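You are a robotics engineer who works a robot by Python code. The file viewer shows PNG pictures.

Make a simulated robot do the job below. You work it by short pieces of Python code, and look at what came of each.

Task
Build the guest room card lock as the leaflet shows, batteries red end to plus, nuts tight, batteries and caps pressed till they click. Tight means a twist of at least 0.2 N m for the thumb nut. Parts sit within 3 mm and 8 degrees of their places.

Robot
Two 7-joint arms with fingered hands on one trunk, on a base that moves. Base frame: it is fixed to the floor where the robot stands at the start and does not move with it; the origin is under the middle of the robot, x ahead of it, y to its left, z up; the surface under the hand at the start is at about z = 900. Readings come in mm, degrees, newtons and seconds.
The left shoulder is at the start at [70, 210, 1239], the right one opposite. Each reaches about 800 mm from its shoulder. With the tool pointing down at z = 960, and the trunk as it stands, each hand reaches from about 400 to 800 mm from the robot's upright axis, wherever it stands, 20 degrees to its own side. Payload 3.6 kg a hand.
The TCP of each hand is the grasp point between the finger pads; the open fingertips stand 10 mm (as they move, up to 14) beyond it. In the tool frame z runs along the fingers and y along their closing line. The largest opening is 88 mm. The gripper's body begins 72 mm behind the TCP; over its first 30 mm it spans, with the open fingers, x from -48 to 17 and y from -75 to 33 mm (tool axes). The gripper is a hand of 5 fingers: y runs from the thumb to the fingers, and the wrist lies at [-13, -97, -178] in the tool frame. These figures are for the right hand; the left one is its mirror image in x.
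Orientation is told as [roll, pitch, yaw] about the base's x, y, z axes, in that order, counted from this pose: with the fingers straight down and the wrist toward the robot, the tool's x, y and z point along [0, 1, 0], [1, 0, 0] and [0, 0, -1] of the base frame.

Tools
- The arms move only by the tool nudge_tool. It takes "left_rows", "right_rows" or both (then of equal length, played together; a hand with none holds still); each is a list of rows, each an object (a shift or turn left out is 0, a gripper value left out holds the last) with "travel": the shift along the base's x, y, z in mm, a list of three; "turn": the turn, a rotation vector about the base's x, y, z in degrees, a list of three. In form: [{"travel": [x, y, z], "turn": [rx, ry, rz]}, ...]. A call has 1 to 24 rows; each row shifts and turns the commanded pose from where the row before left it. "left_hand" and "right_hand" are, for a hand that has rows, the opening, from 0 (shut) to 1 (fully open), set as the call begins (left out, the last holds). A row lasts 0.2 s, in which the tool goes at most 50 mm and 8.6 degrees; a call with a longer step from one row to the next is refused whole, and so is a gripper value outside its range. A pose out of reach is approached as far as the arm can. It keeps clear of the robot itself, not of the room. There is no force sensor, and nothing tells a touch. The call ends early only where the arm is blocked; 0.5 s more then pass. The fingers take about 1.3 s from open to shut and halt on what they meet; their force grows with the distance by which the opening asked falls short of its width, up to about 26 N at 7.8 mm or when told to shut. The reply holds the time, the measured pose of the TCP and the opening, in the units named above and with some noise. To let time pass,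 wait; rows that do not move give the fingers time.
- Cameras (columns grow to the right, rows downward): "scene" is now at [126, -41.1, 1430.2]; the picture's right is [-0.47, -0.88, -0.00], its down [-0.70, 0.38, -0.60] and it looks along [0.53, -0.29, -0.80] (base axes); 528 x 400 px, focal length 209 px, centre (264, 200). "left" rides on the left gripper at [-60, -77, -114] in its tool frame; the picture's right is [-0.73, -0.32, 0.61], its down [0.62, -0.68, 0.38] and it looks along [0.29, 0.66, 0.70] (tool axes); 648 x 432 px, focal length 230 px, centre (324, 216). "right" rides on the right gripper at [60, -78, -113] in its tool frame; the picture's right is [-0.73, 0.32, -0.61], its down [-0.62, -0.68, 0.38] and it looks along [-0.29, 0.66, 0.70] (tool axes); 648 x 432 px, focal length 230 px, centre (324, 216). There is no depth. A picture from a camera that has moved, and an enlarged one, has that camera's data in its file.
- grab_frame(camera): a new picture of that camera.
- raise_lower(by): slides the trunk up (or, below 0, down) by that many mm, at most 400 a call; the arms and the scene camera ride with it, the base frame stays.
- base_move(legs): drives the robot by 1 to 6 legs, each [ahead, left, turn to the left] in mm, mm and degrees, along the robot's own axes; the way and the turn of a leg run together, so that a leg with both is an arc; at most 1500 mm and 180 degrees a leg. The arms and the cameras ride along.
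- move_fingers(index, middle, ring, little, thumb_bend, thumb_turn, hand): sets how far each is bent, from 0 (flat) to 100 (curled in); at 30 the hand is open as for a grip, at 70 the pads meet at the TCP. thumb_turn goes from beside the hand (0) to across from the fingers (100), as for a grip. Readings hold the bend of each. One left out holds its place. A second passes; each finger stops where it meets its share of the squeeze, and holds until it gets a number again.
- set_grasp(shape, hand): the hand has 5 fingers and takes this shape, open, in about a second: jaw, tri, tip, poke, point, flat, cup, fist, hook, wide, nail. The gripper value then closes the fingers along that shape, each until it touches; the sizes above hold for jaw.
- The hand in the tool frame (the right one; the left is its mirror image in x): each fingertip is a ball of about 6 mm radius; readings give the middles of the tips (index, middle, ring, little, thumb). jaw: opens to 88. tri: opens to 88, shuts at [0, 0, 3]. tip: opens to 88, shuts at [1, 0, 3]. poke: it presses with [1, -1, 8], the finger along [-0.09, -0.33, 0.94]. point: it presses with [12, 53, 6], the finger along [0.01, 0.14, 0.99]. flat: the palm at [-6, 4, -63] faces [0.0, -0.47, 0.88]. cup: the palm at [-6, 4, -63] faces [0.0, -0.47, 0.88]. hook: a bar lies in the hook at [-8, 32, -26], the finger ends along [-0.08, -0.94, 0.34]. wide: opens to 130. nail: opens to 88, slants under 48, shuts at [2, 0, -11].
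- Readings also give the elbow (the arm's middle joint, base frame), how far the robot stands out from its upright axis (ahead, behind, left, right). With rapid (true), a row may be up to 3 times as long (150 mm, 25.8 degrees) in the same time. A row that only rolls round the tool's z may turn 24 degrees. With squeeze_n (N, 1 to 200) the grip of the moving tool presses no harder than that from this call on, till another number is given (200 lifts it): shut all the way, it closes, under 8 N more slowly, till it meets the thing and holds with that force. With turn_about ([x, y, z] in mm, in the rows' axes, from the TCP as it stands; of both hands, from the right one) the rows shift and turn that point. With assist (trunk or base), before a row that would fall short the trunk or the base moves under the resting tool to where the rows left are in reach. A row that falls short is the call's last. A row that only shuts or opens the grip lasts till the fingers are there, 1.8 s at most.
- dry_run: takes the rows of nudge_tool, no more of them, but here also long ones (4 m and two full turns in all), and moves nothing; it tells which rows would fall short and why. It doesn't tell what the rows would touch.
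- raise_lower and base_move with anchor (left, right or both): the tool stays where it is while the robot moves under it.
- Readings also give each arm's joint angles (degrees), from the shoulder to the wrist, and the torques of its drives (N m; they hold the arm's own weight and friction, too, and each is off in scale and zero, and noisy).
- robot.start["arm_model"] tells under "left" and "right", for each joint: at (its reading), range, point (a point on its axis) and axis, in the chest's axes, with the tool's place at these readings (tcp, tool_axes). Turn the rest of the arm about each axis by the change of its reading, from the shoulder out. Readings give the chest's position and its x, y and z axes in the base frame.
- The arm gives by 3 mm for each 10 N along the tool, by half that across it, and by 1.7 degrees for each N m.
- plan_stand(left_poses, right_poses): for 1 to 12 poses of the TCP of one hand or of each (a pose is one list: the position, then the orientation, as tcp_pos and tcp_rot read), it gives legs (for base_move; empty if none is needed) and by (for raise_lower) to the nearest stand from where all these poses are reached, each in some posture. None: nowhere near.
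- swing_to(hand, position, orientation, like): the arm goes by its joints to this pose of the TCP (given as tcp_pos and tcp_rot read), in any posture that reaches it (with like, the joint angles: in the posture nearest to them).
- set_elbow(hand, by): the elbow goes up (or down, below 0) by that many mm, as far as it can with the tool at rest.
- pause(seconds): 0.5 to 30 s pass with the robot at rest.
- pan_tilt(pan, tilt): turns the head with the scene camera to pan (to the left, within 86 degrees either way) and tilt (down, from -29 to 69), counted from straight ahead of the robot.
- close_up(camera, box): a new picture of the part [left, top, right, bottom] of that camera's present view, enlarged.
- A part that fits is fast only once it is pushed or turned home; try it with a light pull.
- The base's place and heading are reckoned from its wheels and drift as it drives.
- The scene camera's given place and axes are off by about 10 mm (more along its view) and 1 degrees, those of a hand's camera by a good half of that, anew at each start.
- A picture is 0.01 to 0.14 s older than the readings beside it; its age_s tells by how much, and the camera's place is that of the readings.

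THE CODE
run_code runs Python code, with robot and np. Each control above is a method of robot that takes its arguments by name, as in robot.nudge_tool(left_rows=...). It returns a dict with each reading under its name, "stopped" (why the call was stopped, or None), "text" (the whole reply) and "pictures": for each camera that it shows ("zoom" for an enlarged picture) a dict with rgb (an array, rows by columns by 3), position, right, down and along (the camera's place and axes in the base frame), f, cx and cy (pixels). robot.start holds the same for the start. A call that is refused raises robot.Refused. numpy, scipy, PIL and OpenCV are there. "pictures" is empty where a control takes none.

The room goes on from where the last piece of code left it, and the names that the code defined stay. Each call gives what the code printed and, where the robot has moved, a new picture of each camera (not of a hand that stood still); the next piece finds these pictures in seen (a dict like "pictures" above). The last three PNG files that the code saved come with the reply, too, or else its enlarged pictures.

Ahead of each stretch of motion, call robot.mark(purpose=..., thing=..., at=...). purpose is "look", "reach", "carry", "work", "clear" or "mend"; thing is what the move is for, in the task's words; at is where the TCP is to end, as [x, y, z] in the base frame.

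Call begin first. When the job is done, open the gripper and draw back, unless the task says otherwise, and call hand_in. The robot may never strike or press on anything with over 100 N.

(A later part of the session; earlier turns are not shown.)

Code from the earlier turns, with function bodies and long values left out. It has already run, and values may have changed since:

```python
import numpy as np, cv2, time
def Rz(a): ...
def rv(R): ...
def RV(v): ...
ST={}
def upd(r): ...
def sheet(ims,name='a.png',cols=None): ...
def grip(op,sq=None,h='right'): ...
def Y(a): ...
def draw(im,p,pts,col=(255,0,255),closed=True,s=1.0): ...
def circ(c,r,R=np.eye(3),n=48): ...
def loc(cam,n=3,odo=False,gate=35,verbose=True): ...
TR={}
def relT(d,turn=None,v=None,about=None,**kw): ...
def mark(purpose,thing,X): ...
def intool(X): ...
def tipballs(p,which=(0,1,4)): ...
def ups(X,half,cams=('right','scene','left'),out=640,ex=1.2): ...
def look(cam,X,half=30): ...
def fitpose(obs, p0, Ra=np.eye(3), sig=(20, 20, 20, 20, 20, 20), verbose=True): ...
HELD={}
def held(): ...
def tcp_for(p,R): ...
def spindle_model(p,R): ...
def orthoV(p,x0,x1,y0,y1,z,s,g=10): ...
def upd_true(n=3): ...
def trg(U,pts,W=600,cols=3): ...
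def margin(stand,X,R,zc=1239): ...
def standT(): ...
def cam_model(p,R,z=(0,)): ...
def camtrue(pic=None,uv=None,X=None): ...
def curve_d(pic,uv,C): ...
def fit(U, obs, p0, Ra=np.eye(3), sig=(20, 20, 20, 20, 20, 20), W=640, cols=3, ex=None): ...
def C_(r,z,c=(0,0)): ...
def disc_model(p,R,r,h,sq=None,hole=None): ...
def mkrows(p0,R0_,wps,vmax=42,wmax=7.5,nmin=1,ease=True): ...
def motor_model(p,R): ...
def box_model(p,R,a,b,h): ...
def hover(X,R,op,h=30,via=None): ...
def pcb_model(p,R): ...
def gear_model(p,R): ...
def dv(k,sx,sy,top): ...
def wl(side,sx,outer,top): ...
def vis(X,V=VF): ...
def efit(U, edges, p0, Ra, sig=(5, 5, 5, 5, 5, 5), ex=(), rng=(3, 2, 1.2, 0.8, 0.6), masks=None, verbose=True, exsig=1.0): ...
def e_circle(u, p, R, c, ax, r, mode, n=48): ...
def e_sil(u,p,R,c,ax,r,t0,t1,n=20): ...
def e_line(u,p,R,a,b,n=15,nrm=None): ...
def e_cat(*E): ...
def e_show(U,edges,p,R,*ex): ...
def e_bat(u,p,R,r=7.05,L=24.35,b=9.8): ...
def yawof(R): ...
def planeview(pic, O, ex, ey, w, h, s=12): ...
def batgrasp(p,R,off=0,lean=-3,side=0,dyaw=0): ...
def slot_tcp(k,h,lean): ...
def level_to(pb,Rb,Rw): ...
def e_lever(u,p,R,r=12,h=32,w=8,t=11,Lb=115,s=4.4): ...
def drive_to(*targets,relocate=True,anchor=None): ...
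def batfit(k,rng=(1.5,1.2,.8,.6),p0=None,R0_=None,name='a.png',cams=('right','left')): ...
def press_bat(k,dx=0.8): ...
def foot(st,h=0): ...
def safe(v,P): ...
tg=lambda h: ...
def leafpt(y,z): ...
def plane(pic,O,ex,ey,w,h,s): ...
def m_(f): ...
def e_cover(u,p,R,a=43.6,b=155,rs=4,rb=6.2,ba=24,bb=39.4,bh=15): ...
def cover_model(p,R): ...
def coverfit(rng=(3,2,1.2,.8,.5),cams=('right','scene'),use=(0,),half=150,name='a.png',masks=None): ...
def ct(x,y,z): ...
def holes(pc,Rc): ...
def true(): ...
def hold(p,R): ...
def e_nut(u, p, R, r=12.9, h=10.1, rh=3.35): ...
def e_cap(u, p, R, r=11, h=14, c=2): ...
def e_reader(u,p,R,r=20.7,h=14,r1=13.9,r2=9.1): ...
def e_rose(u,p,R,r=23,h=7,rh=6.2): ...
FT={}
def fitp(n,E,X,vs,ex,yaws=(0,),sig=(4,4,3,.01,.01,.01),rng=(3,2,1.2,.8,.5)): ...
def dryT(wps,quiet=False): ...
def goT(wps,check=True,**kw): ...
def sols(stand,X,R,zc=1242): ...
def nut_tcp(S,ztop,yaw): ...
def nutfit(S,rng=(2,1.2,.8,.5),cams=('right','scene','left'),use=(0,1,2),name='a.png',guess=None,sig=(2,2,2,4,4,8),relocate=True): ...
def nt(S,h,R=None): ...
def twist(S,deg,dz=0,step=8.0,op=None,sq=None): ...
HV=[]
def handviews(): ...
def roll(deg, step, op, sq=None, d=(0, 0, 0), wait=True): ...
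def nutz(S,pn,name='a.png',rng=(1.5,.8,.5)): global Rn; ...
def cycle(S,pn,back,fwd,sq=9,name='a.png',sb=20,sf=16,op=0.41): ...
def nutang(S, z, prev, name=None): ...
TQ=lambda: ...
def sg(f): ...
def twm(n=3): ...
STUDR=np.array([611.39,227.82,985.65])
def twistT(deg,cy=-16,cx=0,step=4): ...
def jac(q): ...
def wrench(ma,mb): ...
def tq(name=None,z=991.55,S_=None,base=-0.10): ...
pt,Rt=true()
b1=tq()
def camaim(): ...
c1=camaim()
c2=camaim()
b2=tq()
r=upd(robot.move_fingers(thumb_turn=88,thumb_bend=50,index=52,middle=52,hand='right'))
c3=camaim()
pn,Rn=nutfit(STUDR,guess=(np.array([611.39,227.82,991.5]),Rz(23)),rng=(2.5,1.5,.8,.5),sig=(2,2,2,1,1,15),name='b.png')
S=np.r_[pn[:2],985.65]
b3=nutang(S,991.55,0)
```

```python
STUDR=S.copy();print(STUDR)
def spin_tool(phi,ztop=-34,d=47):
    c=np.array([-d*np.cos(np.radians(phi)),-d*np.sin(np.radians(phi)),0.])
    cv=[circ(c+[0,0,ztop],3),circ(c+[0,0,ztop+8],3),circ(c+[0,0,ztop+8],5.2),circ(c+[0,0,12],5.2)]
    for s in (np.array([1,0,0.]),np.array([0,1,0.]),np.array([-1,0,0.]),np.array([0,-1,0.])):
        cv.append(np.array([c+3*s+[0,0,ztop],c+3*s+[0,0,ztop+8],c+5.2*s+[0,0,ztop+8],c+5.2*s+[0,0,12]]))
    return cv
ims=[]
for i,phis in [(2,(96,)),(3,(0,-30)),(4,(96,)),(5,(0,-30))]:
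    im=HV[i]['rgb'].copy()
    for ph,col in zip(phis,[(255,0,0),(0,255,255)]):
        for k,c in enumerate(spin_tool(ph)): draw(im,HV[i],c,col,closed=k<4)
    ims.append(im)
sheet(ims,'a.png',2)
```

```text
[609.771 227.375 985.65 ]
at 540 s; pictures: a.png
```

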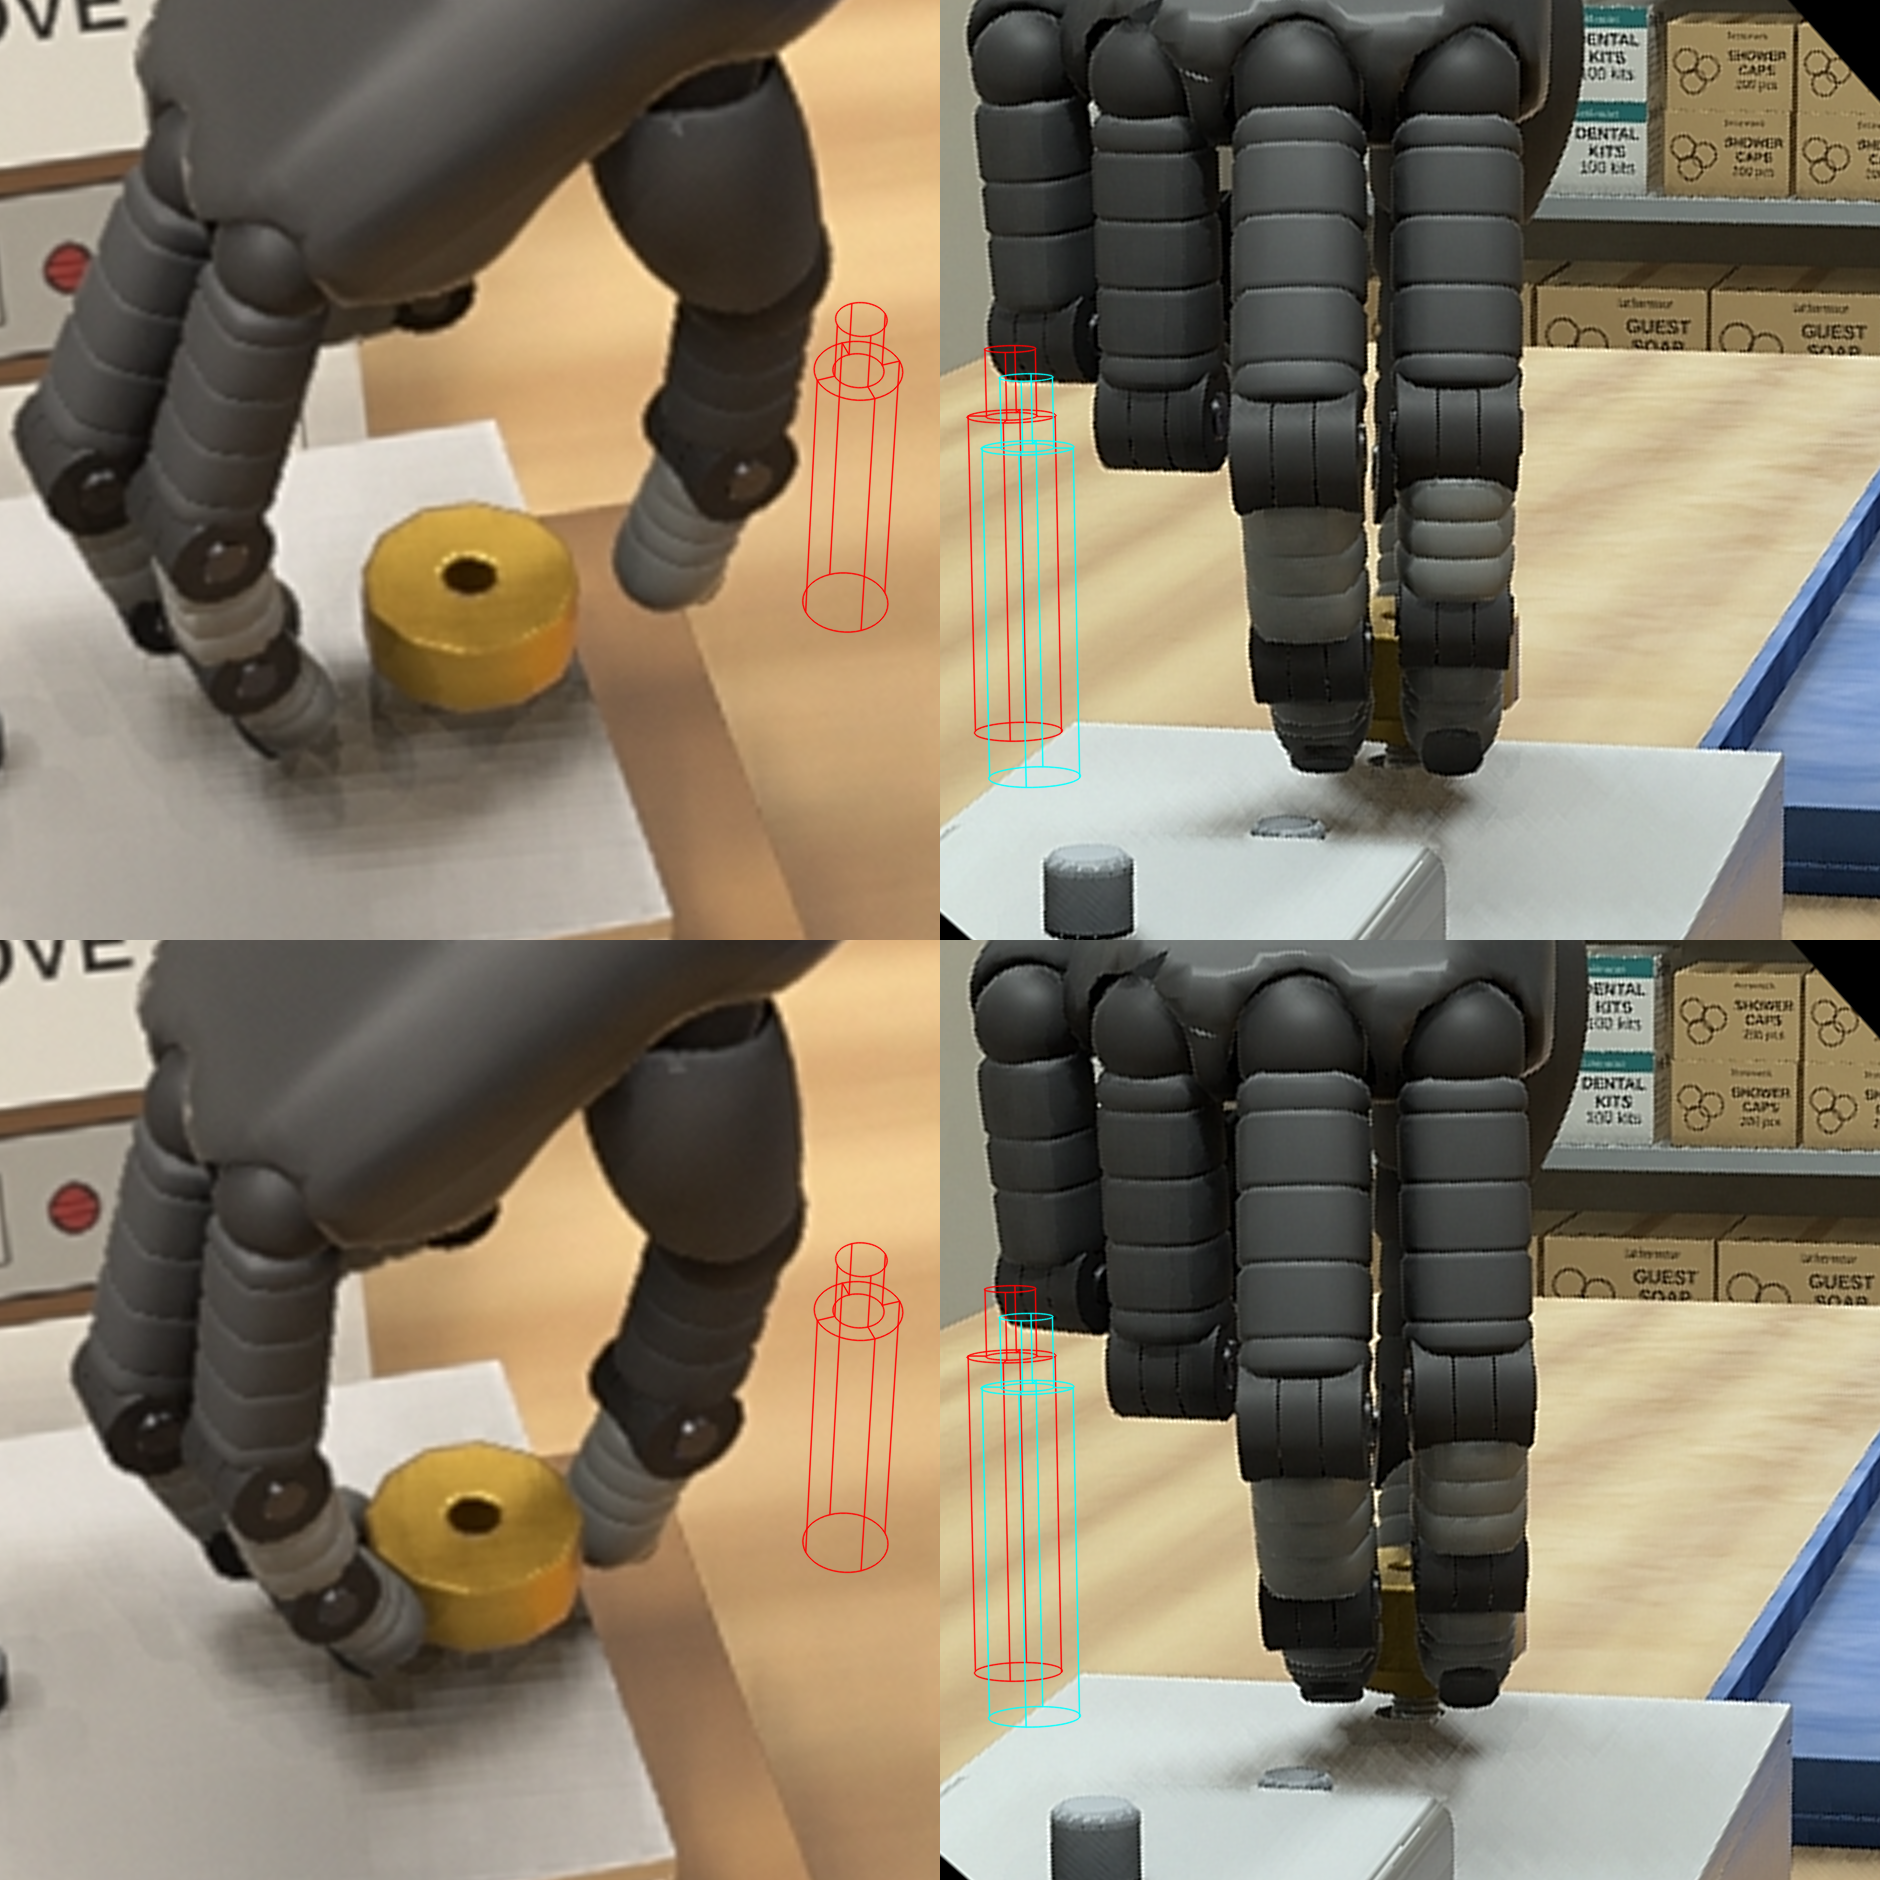

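```python
print(FT['nut1'][0] if isinstance(FT['nut1'],tuple) else FT['nut1'])
N1=np.array([529.98,-100.15,920.9])
for yw in (-27,3,33,63): print(yw,margin(standT(),N1,Y(yw)))
for sy in (560,600,620):
    print(sy,[ (yw,np.round(margin((10,sy,0),np.array([610.8,512,995]),Y(yw)),1)) for yw in (-35,-20,0,60,90,102)])
pt,Rt=true()
wps=[(pt+[0,0,25],Rt,30),(pt+[-10,-50,40],Rt,45),(N1+[0,20,75],Y(3.4),45),(N1+[0,0,28],Y(3.4),25)]
dryT(wps)
```

```text
[ 529.975 -100.149  920.894]
-27 (31, [87, 73, -112, 100, 44, -49, 77])
3 (47, [73, 77, -96, 94, 69, -33, 25])
33 (43, [74, 74, -96, 80, 115, -37, -43])
63 (22, [80, 65, -104, 62, 138, -59, -86])
Traceback (most recent call last):
  File "code220", line 5, in <module>
    print(sy,[ (yw,np.round(margin((10,sy,0),np.array([610.8,512,995]),Y(yw)),1)) for yw in (-35,-20,0,60,90,102)])
                   ~~~~~~~~^^^^^^^^^^^^^^^^^^^^^^^^^^^^^^^^^^^^^^^^^^^^^^^^^^^^^
ValueError: setting an array element with a sequence. The requested array has an inhomogeneous shape after 1 dimensions. The detected shape was (2,) + inhomogeneous part.
at 540 s; pictures: none, as the robot has not moved
```

```python
for sy in (560,600,620):
    print(sy,[ (yw,margin((10,sy,0),np.array([610.8,512,995]),Y(yw))[0]) for yw in (-35,-20,0,60,90,102)])
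pt,Rt=true()
wps=[(pt+[0,0,25],Rt,30),(pt+[-10,-50,40],Rt,45),(N1+[0,30,80],Y(3.4),45),(N1+[0,0,45],Y(3.4),30),(N1+[0,0,25],Y(3.4),15)]
dryT(wps)
```

```text
560 [(-35, 11), (-20, 19), (0, 26), (60, 40), (90, 23), (102, 13)]
600 [(-35, 11), (-20, 19), (0, 27), (60, 39), (90, 22), (102, 11)]
620 [(-35, 12), (-20, 19), (0, 27), (60, 38), (90, 21), (102, 11)]
every row is in reach
at 540 s; pictures: scene
```

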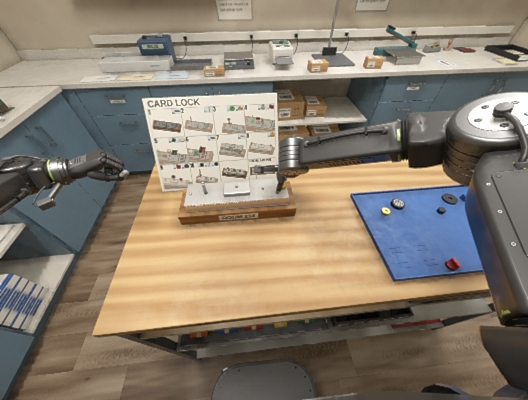

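```python
RN=Y(33.4)
mark('reach','second thumb nut',N1+[0,0,0])
pt,Rt=true()
wps=[(pt+[0,0,25],Rt,30),(pt+[-10,-50,40],Y(0),45),(N1+[0,30,80],RN,45),(N1+[0,0,45],RN,30),(N1+[0,0,22],RN,15)]
goT(wps,op=0.42,sq=9)
print(ST['right_shape'],ST['right_fingertips'])
camtrue()
U=ups(N1+[0,0,-6],30,cams=('right','scene'),out=700)
p,R=efit(U[:1],e_nut,N1,Rz(18.4),sig=(2,2,.05,.3,.3,10),rng=(2.5,1.5,.8,.5))
sheet(e_show(U,e_nut,p,R),'a.png',2);print(p,intool(p),true()[0])
```

```text
t=543.8 aim [ 529.98 -100.15  942.9 ] meas-aim [-0.422 -1.216  0.8  ] [-0.11   0.167 -0.182] w 35.3 q [  92   74 -116   82  121  -36  -44]
tri [[7.1, 24.4, 2.6], [-7.0, 24.9, 2.3], [-21.1, -7.1, -45.5], [-31.8, -7.6, -52.2], [0.3, -25.7, 2.8]]
 camtrue-aim [-1.313 -1.598 -0.038] [-0.142  0.221 -0.425]
efit [ 528.667 -100.232  920.89 ] rx,ry,yaw [ 0.092  0.183 18.028] ex [] sd [0.058 0.044 0.05  0.264 0.262 1.118] n 85 med 0.06
[ 528.667 -100.232  920.89 ] [ 1.271  0.927 21.968] [ 528.667 -101.748  942.862]
at 544 s; pictures: scene, right, a.png
```

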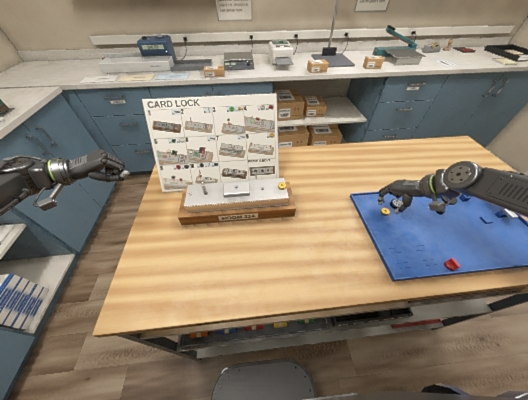

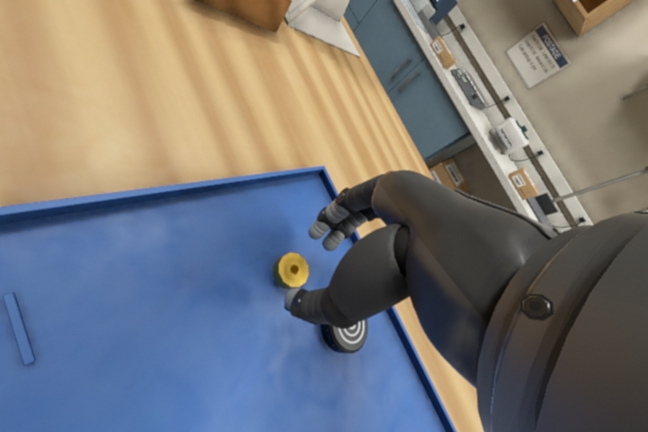

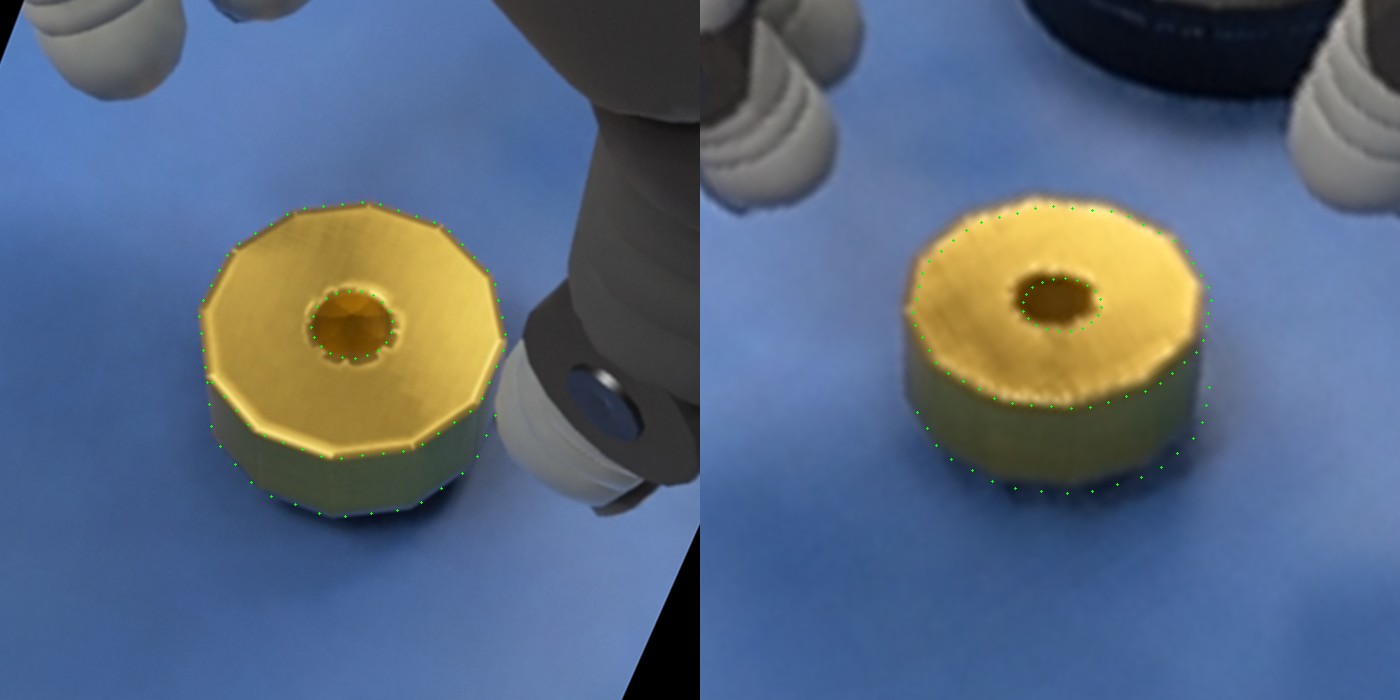

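```python
N1=p.copy();Rn1=R.copy()
g=N1+[0,0,-0.4]-RN@np.array([-0.5,0,0])
goT([(g+[0,0,8],RN,20),(g,RN,8)])
grip(0,9)
mark('carry','second thumb nut',[610.8,512,1000])
goT([(g+[0,0,14],RN,10),(g+[0,10,40],RN,25)])
camtrue();pt,Rt=true()
U=ups(pt+[0,0,-6],30,cams=('right','scene'),out=700)
p,R=efit(U[:1],e_nut,pt+[0,0,.4],Rn1,sig=(2,2,2,3,3,10),rng=(2.5,1.5,.8,.5))
sheet(e_show(U,e_nut,p,R),'a.png',2);print(p,intool(p));hold(p,R)
for sy in (440,480,520):
    print(sy,[ (yw,margin((10,sy,0),np.array([610.8,512,995]),Y(yw))[0]) for yw in (-35,-20,0,60,90,102)])
for sy in (480,520,560):
    print('knob',sy,[ (yw,margin((10,sy,0),np.array([340,-194,920]),Y(yw))[0]) for yw in (-90,-45,0,45,90)],'reader',[ (yw,margin((10,sy,0),np.array([558,-158,920]),Y(yw))[0]) for yw in (-45,0,45)])
    print('  place',[ (yw,margin((10,sy,0),np.array([610,290,990]),Y(yw))[0]) for yw in (-90,-45,0,45,90)])
```

```text
t=544.8 aim [528.392 -99.814 920.49 ] meas-aim [ 0.64  -0.358 -0.19 ] [ 0.027 -0.222  0.218] w 35.3 q [  88   73 -115   81  124  -33  -48]
grip w 19.7 tips [[6.8, 15.9, 3.0], [-6.8, 17.1, 4.0], [-21.4, -6.2, -49.1], [-29.7, -6.9, -54.9], [0.0, -16.4, 2.8]] err [-1.545  0.678 -0.082]
t=547.7 aim [528.392 -89.814 960.49 ] meas-aim [ 0.805  0.303 -0.99 ] [-0.057 -0.277  0.118] w 18.5 q [  94   76 -114   86  116  -37  -39]
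 camtrue-aim [ 1.662  0.653 -1.26 ] [-0.087 -0.236  0.159]
efit [532.318 -89.69  959.619] rx,ry,yaw [-0.287  1.428 18.911] ex [] sd [0.397 0.06  0.513 0.558 0.619 1.427] n 70 med 0.06
[532.318 -89.69  959.619] [-1.694  1.595 -0.378]
440 [(-35, 7), (-20, 12), (0, 21), (60, 33), (90, 23), (102, 9)]
480 [(-35, 11), (-20, 18), (0, 24), (60, 39), (90, 23), (102, 13)]
520 [(-35, 11), (-20, 19), (0, 25), (60, 40), (90, 23), (102, 14)]
knob 480 [(-90, 29), (-45, 43), (0, 27), (45, 0), (90, -1)] reader [(-45, 42), (0, 12), (45, -1)]
  place [(-90, -1), (-45, 11), (0, 27), (45, 41), (90, 15)]
knob 520 [(-90, 34), (-45, 46), (0, 11), (45, -1), (90, -1)] reader [(-45, 30), (0, -1), (45, -1)]
  place [(-90, 0), (-45, 11), (0, 30), (45, 40), (90, 13)]
knob 560 [(-90, 28), (-45, 51), (0, 19), (45, -1), (90, -1)] reader [(-45, -1), (0, -1), (45, -1)]
  place [(-90, 1), (-45, 11), (0, 33), (45, 38), (90, 8)]
at 548 s; pictures: scene, right, a.png
```

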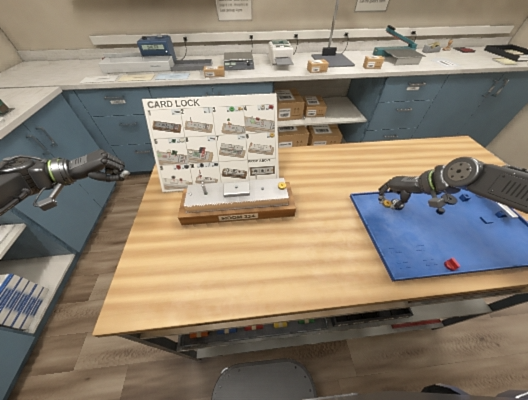

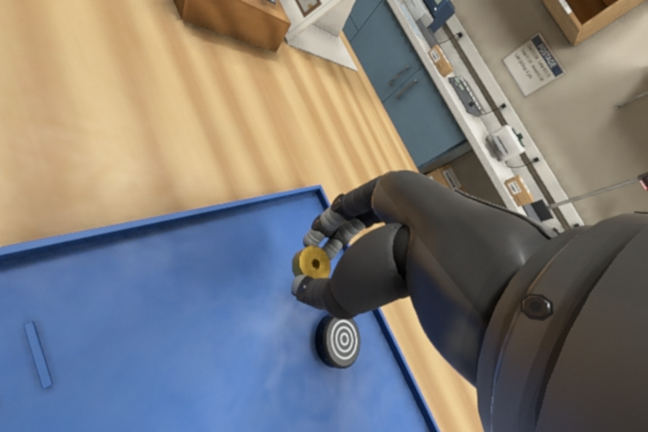

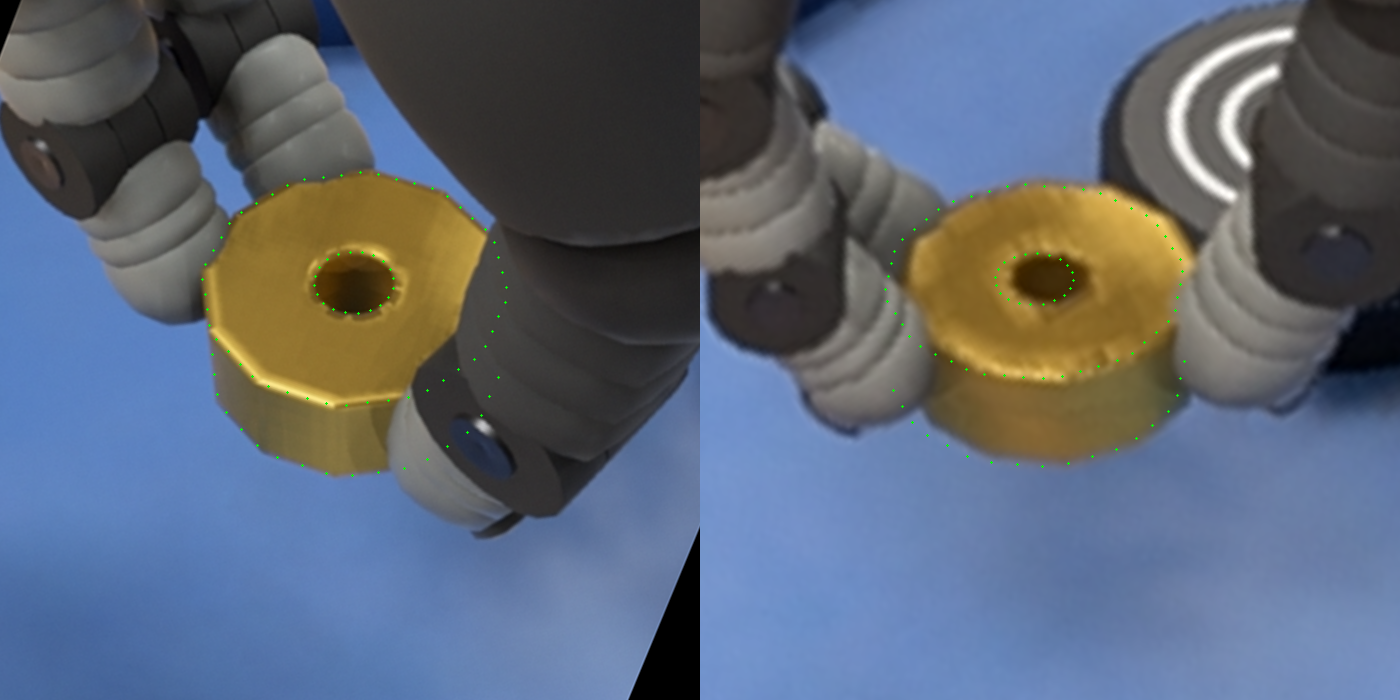

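```python
loc('left',2,verbose=False);loc('scene',2,verbose=False)
US0=ups(np.array([610.8,512,983]),14,cams=('scene','left'),out=600)
drive_to((10,510,-0.5))
loc('left',3);loc('scene',3)
US1=ups(np.array([610.8,512,983]),14,cams=('scene','left'),out=600)
ims=[]
for u in US0+US1:
    im=u['rgb'].copy();draw(im,u,circ(np.array([610.8,512,985.65]),2.4),(255,0,0));draw(im,u,circ(np.array([610.8,512,977.65]),3.5),(0,255,0));ims.append(im)
sheet(ims,'a.png',2)
```

```text
loc scene n 753 / 944 near 0 d [-0.088 -5.291  0.177] [ 0.007  0.015 -0.112] sd 0.14
stand [  7.336 512.765  -0.694] t 549.7 tcp [529.494  94.154 960.1  ] left [ 609.786  829.234 1069.1  ]
 loc left n 615 / 906 near 360 d [-0.899  1.414 -0.085] [-0.04  -0.055  0.005] sd 0.09
 loc scene n 1484 / 1750 near 0 d [-0.07   0.083  0.153] [ 0.003  0.009 -0.004] sd 0.07
at 550 s; pictures: scene, right, left, a.png
```

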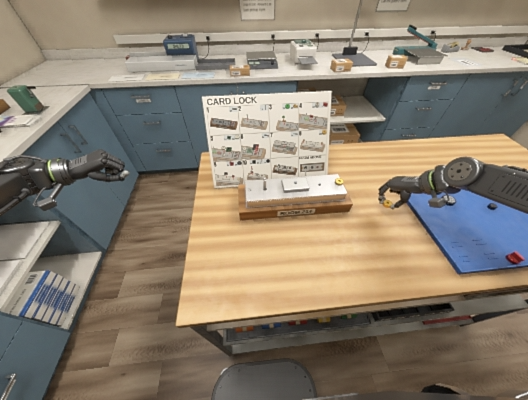

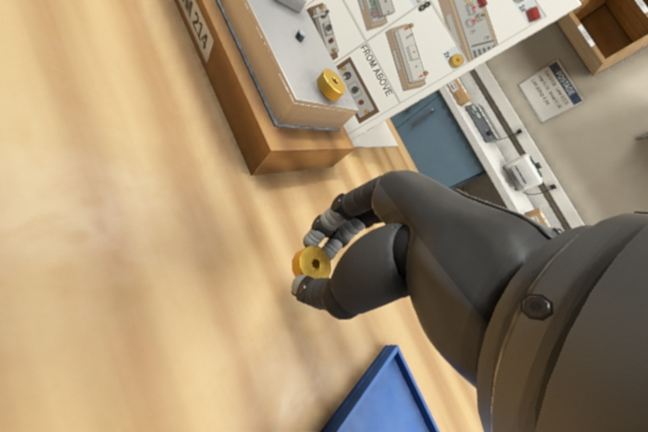

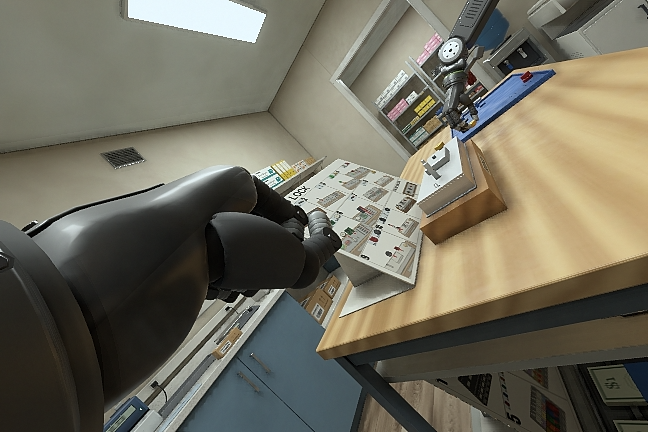

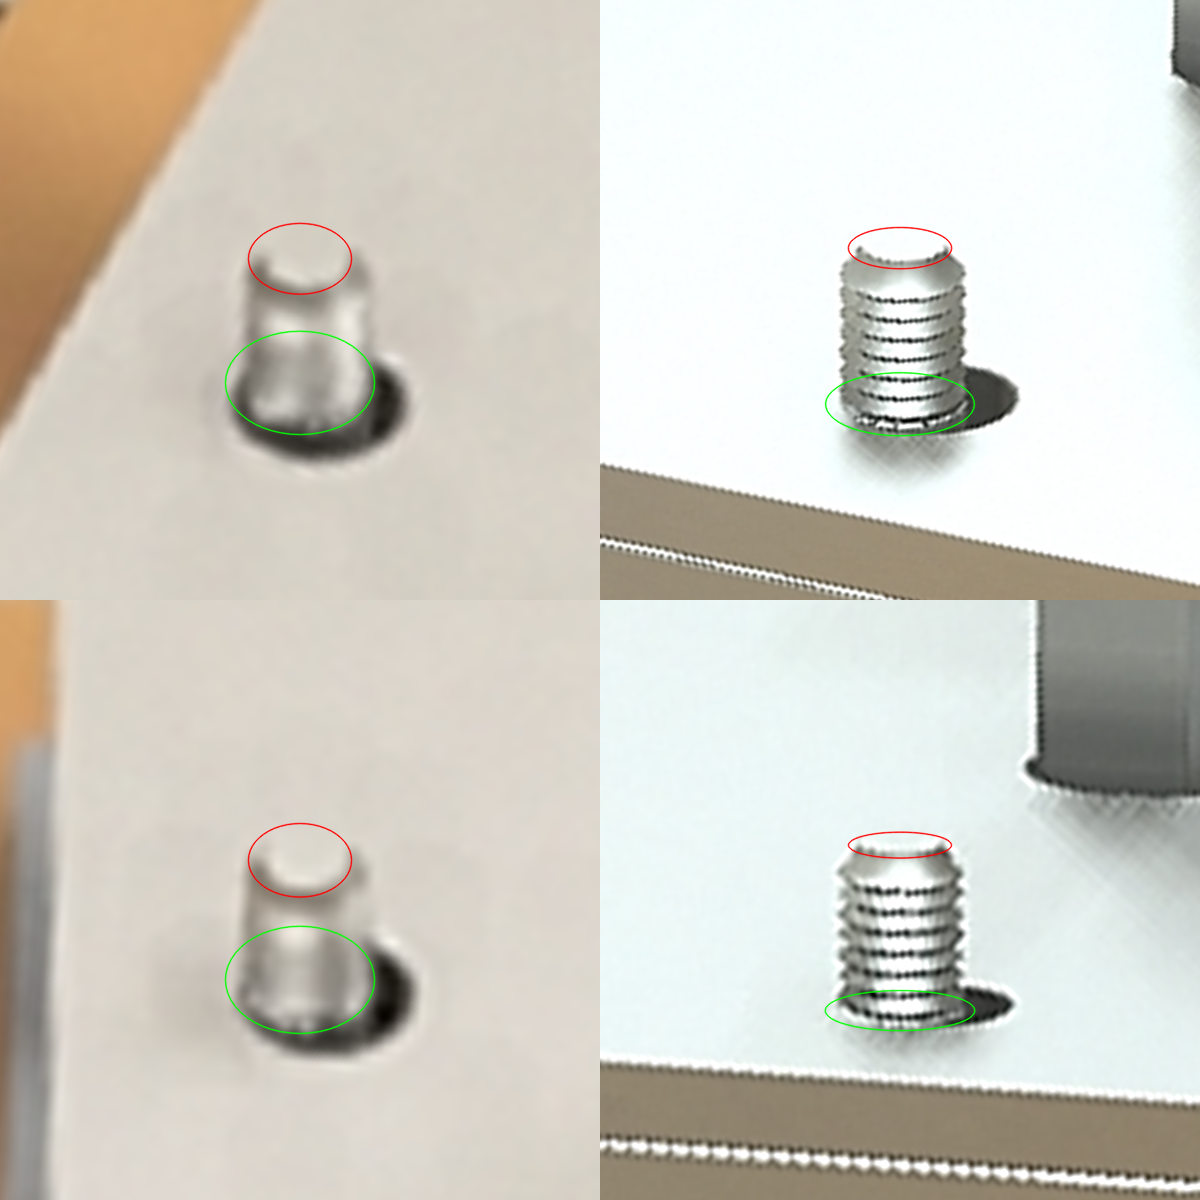

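```python
STUDL=np.array([610.75,511.5,985.65]);S=STUDL
pt,Rt=true();RP=Y(94)
g=S+[0,0,14+8]-RP@HELD['p'];print(g)
mark('carry','second thumb nut',g-[0,0,12])
wps=[(np.array([545,170,1025.]),Y(48),45),(np.array([585,420,1058.]),Y(84),45),(g+[-2,3,44],RP,35),(g+[0,1.5,20],RP,22),(g,RP,10)]
goT(wps)
Rn=Rz(yawof(held()[1]))
p,R=nutfit(S);hold(p,R)
```

```text
[ 609.171  509.791 1007.272]
t=553.7 aim [ 609.171  509.791 1007.272] meas-aim [ 1.429 -0.477 -1.572] [ 0.072  0.406 -0.094] w 18.5 q [ 88  14 -99  53 128 -63 -67]
 loc right n 131 / 185 near 121 d [ 0.241 -0.963  0.627] [-0.045 -0.062  0.058] sd 0.17
 true-aim [ 0.017 -1.679  0.433] [ 0.028  0.301 -0.083]
efit [ 610.918  509.482 1008.32 ] rx,ry,yaw [ 2.498  2.336 79.073] ex [] sd [0.044 0.04  0.041 0.262 0.253 0.969] n 227 med 0.12
bottom-stud [-0.504 -2.44   9.393] top over cover 30.67 tool [-1.816  1.249 -0.623]
at 554 s; pictures: scene, right, a.png
```

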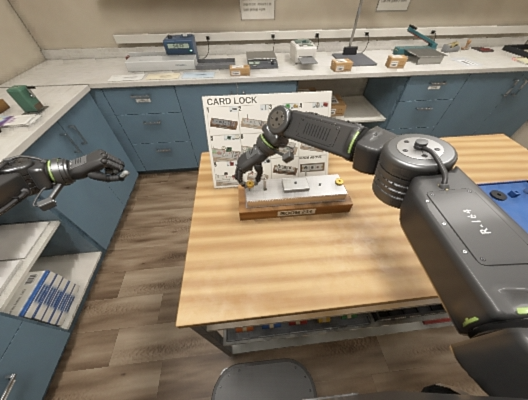

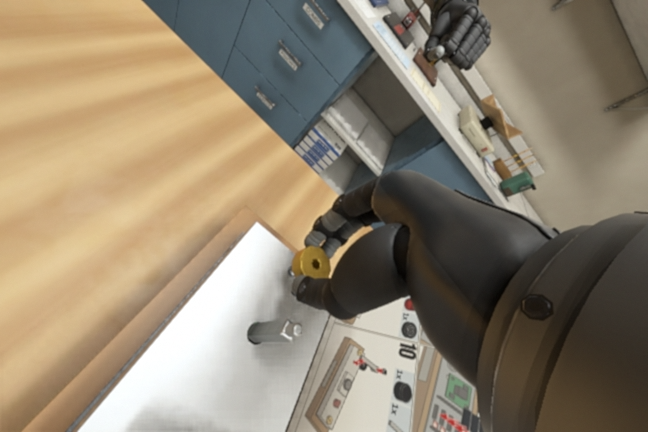

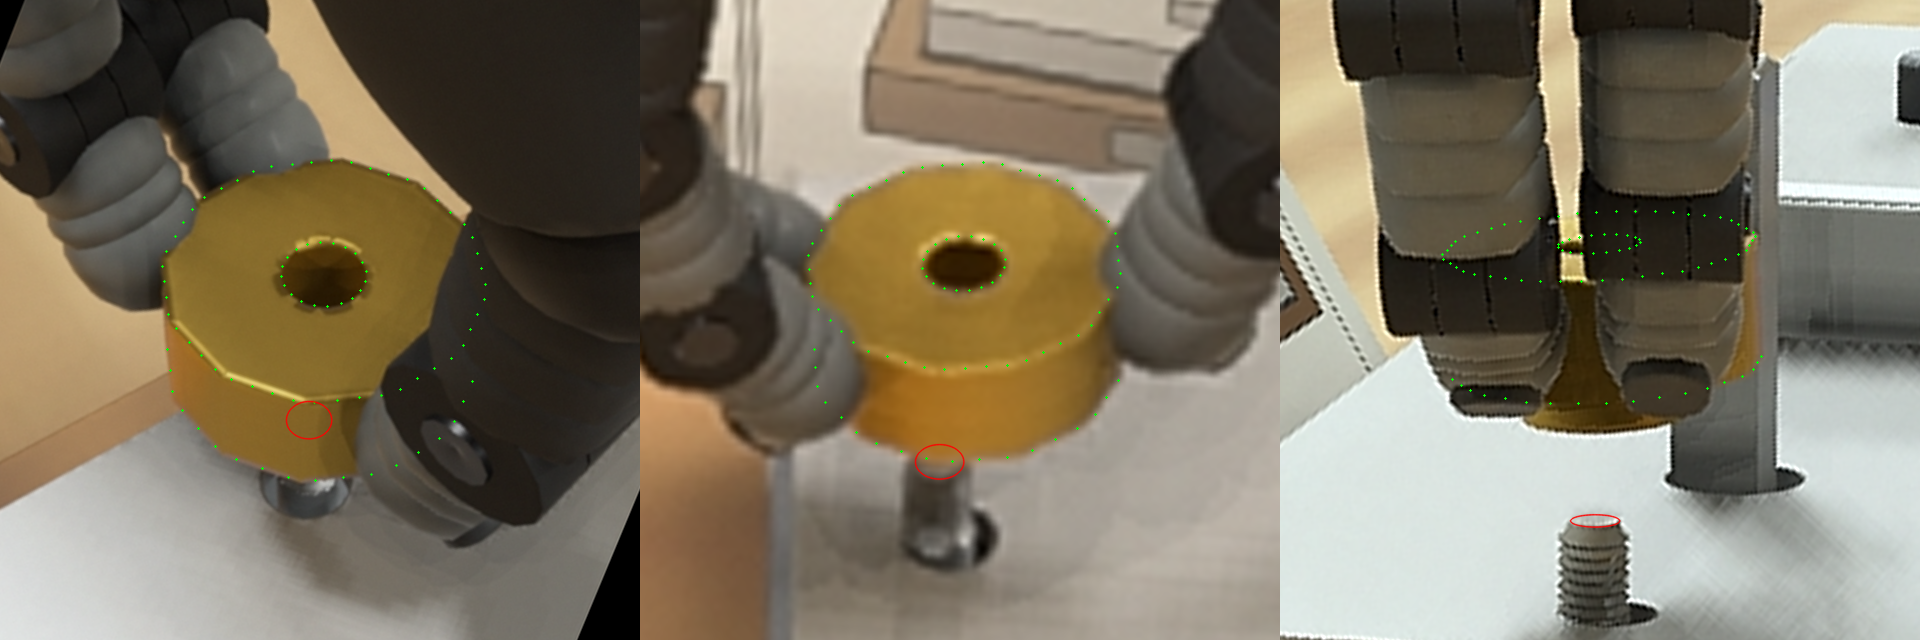

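```python
p,R=held();zax=R[:,2];print(zax)
c=np.cross(zax,[0,0,1.]);Q_=RV(np.degrees(c)*0.9)
pt,Rt=true();R1=Q_@Rt
g=S+[0,0,14+2.0]-R1@HELD['p'];g[:2]=g[:2]-0.15*(g-pt)[:2]
goT([(g+[0,0,3],R1,10),(g,R1,5)])
p,R=nutfit(S);hold(p,R);print(R[:,2])
```

```text
[0.051 0.032 0.998]
t=555.3 aim [ 609.071  509.844 1000.918] meas-aim [-1.247  1.041  0.782] [ 0.117 -0.28   0.044] w 19.4 q [ 87  16 -98  57 127 -59 -67]
 loc right n 133 / 193 near 121 d [ 0.287 -0.223  1.437] [-0.199 -0.035 -0.093] sd 0.16
 true-aim [-0.933 -0.569  1.002] [ 0.114 -0.219 -0.015]
efit [ 610.115  510.727 1002.551] rx,ry,yaw [-0.011 -0.818 77.816] ex [] sd [0.044 0.039 0.037 0.253 0.243 0.941] n 230 med 0.12
bottom-stud [-0.592 -0.588  3.603] top over cover 24.90 tool [-2.097  1.33  -0.498]
[-0.003 -0.014  1.   ]
at 555 s; pictures: scene, right, a.png
```

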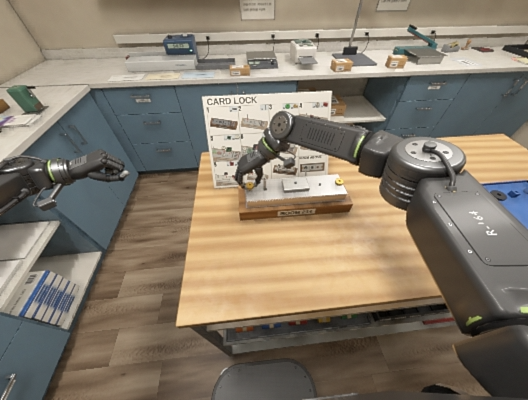

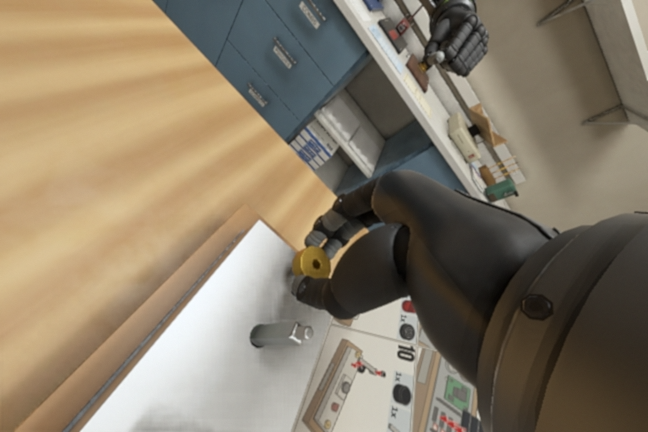

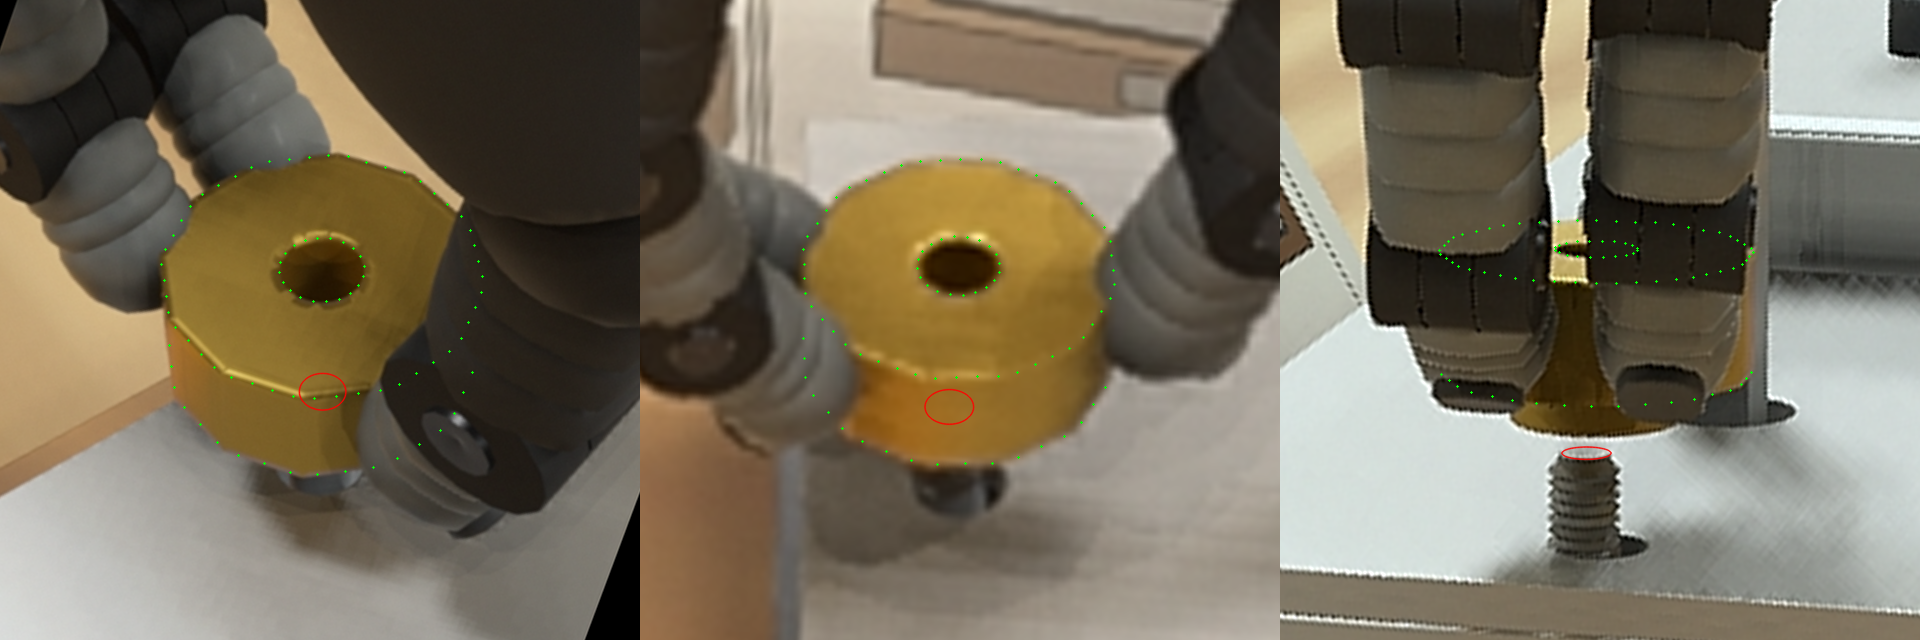

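```python
pt,Rt=true()
g=pt+[0.5,0.5,-7.6]
goT([(pt+[0.5,0.5,-2.5],Rt,5),(g,Rt,4)])
p,R=nutfit(S);hold(p,R);print(R[:,2])
```

```text
t=556.3 aim [608.638 509.775 994.32 ] meas-aim [-0.45   0.071 -0.32 ] [ 0.004 -0.061  0.059] w 19.5 q [ 86  16 -98  57 126 -58 -68]
 loc right n 115 / 170 near 103 d [-0.618  0.136  1.706] [-0.023 -0.038 -0.03 ] sd 0.17
 true-aim [-0.389 -0.217  0.217] [ 0.028 -0.017  0.023]
efit [610.679 511.708 995.871] rx,ry,yaw [-0.926  0.852 79.827] ex [] sd [0.046 0.038 0.042 0.282 0.251 0.937] n 222 med 0.12
bottom-stud [ 0.106 -0.025 -3.075] top over cover 18.22 tool [-2.63   2.014 -1.157]
[-0.013  0.017  1.   ]
at 556 s; pictures: scene, right, a.png
```

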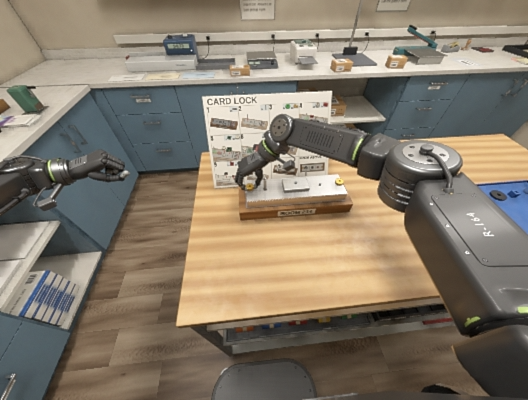

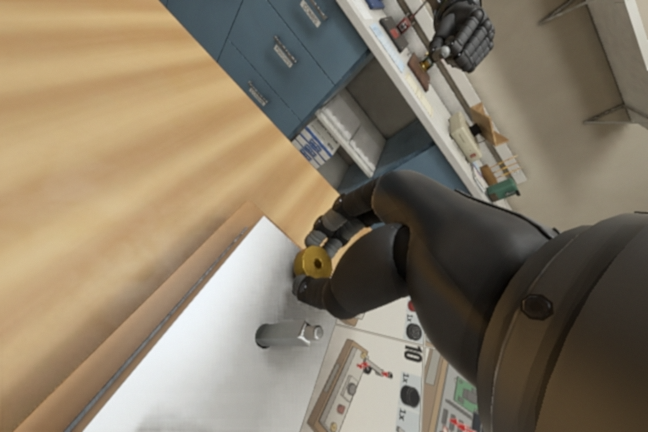

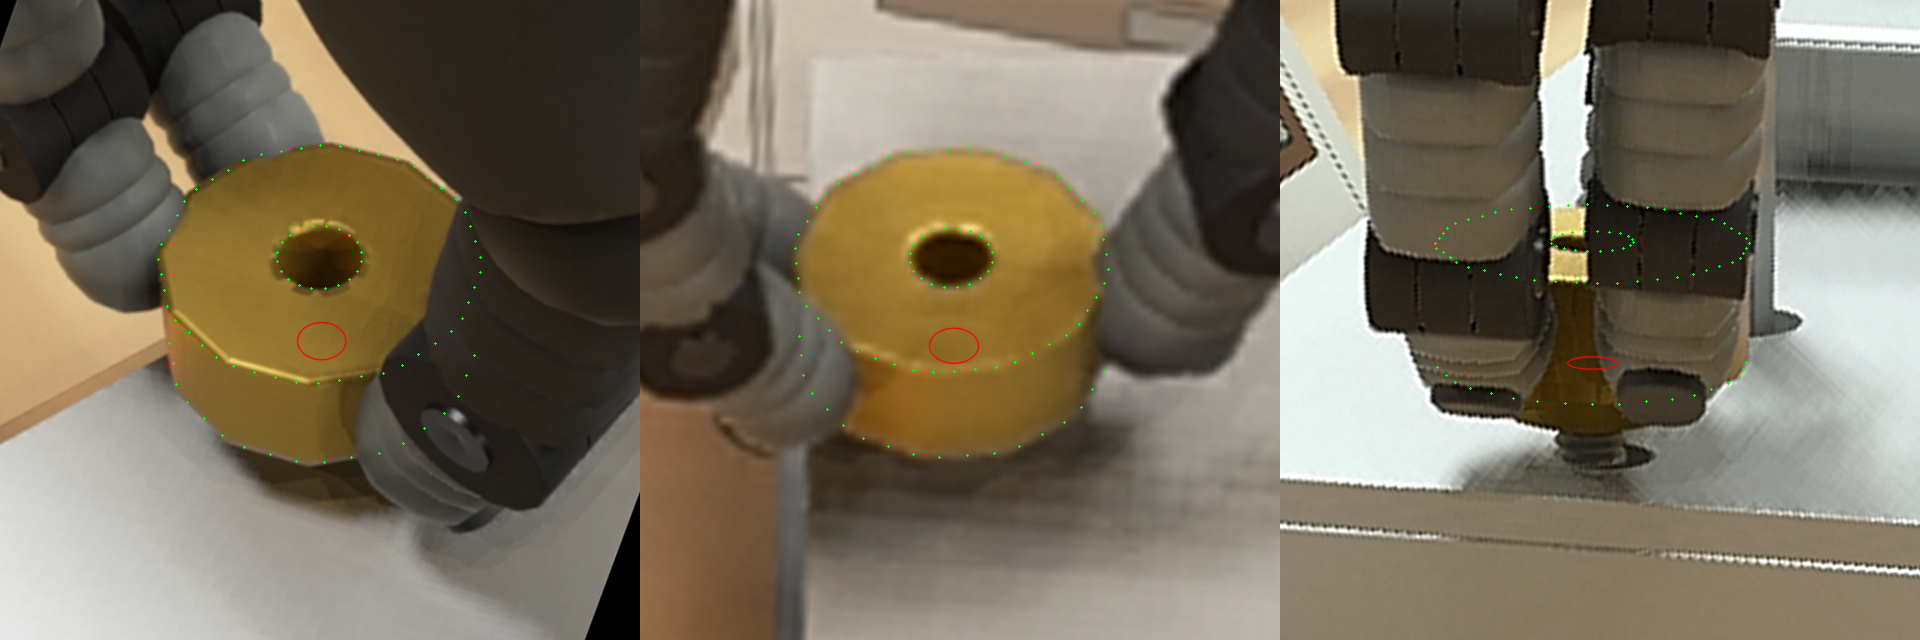

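```python
mark('work','second thumb nut: screw down',S+[0,0,6])
twist(S,-90,-0.3)
p,R=nutfit(S,name='b.png');hold(p,R);Rn=R
SP=np.array([610.6,464.4,1024.])
def gapview(name='a.png',cams=('scene','left','right')):
    U=ups(SP+[0,8,0],35,cams=cams,out=640);ims=[]
    for u in U:
        im=u['rgb'].copy();draw(im,u,circ(SP,3),(255,0,0));ims.append(im)
    sheet(ims,name,len(U));return U
UG=gapview()
```

```text
t=559.2 aim [608.807 514.001 994.237] meas-aim [ 0.285  0.824 -1.437] [-0.123 -0.282  0.132] w 18.7 q [ 101   12 -118   87   59  -57   86]
 loc right n 452 / 630 near 451 d [-1.302 -0.943  1.439] [0.064 0.001 0.105] sd 0.13
 true-aim [-0.038  0.039 -0.358] [-0.079 -0.288  0.227]
efit [610.739 511.637 995.589] rx,ry,yaw [-0.203 -0.101 -6.255] ex [] sd [0.048 0.043 0.037 0.219 0.251 0.965] n 217 med 0.09
bottom-stud [ 0.007  0.088 -3.361] top over cover 17.94 tool [-2.617  1.844 -1.525]
at 559 s; pictures: scene, right, b.png, a.png
```

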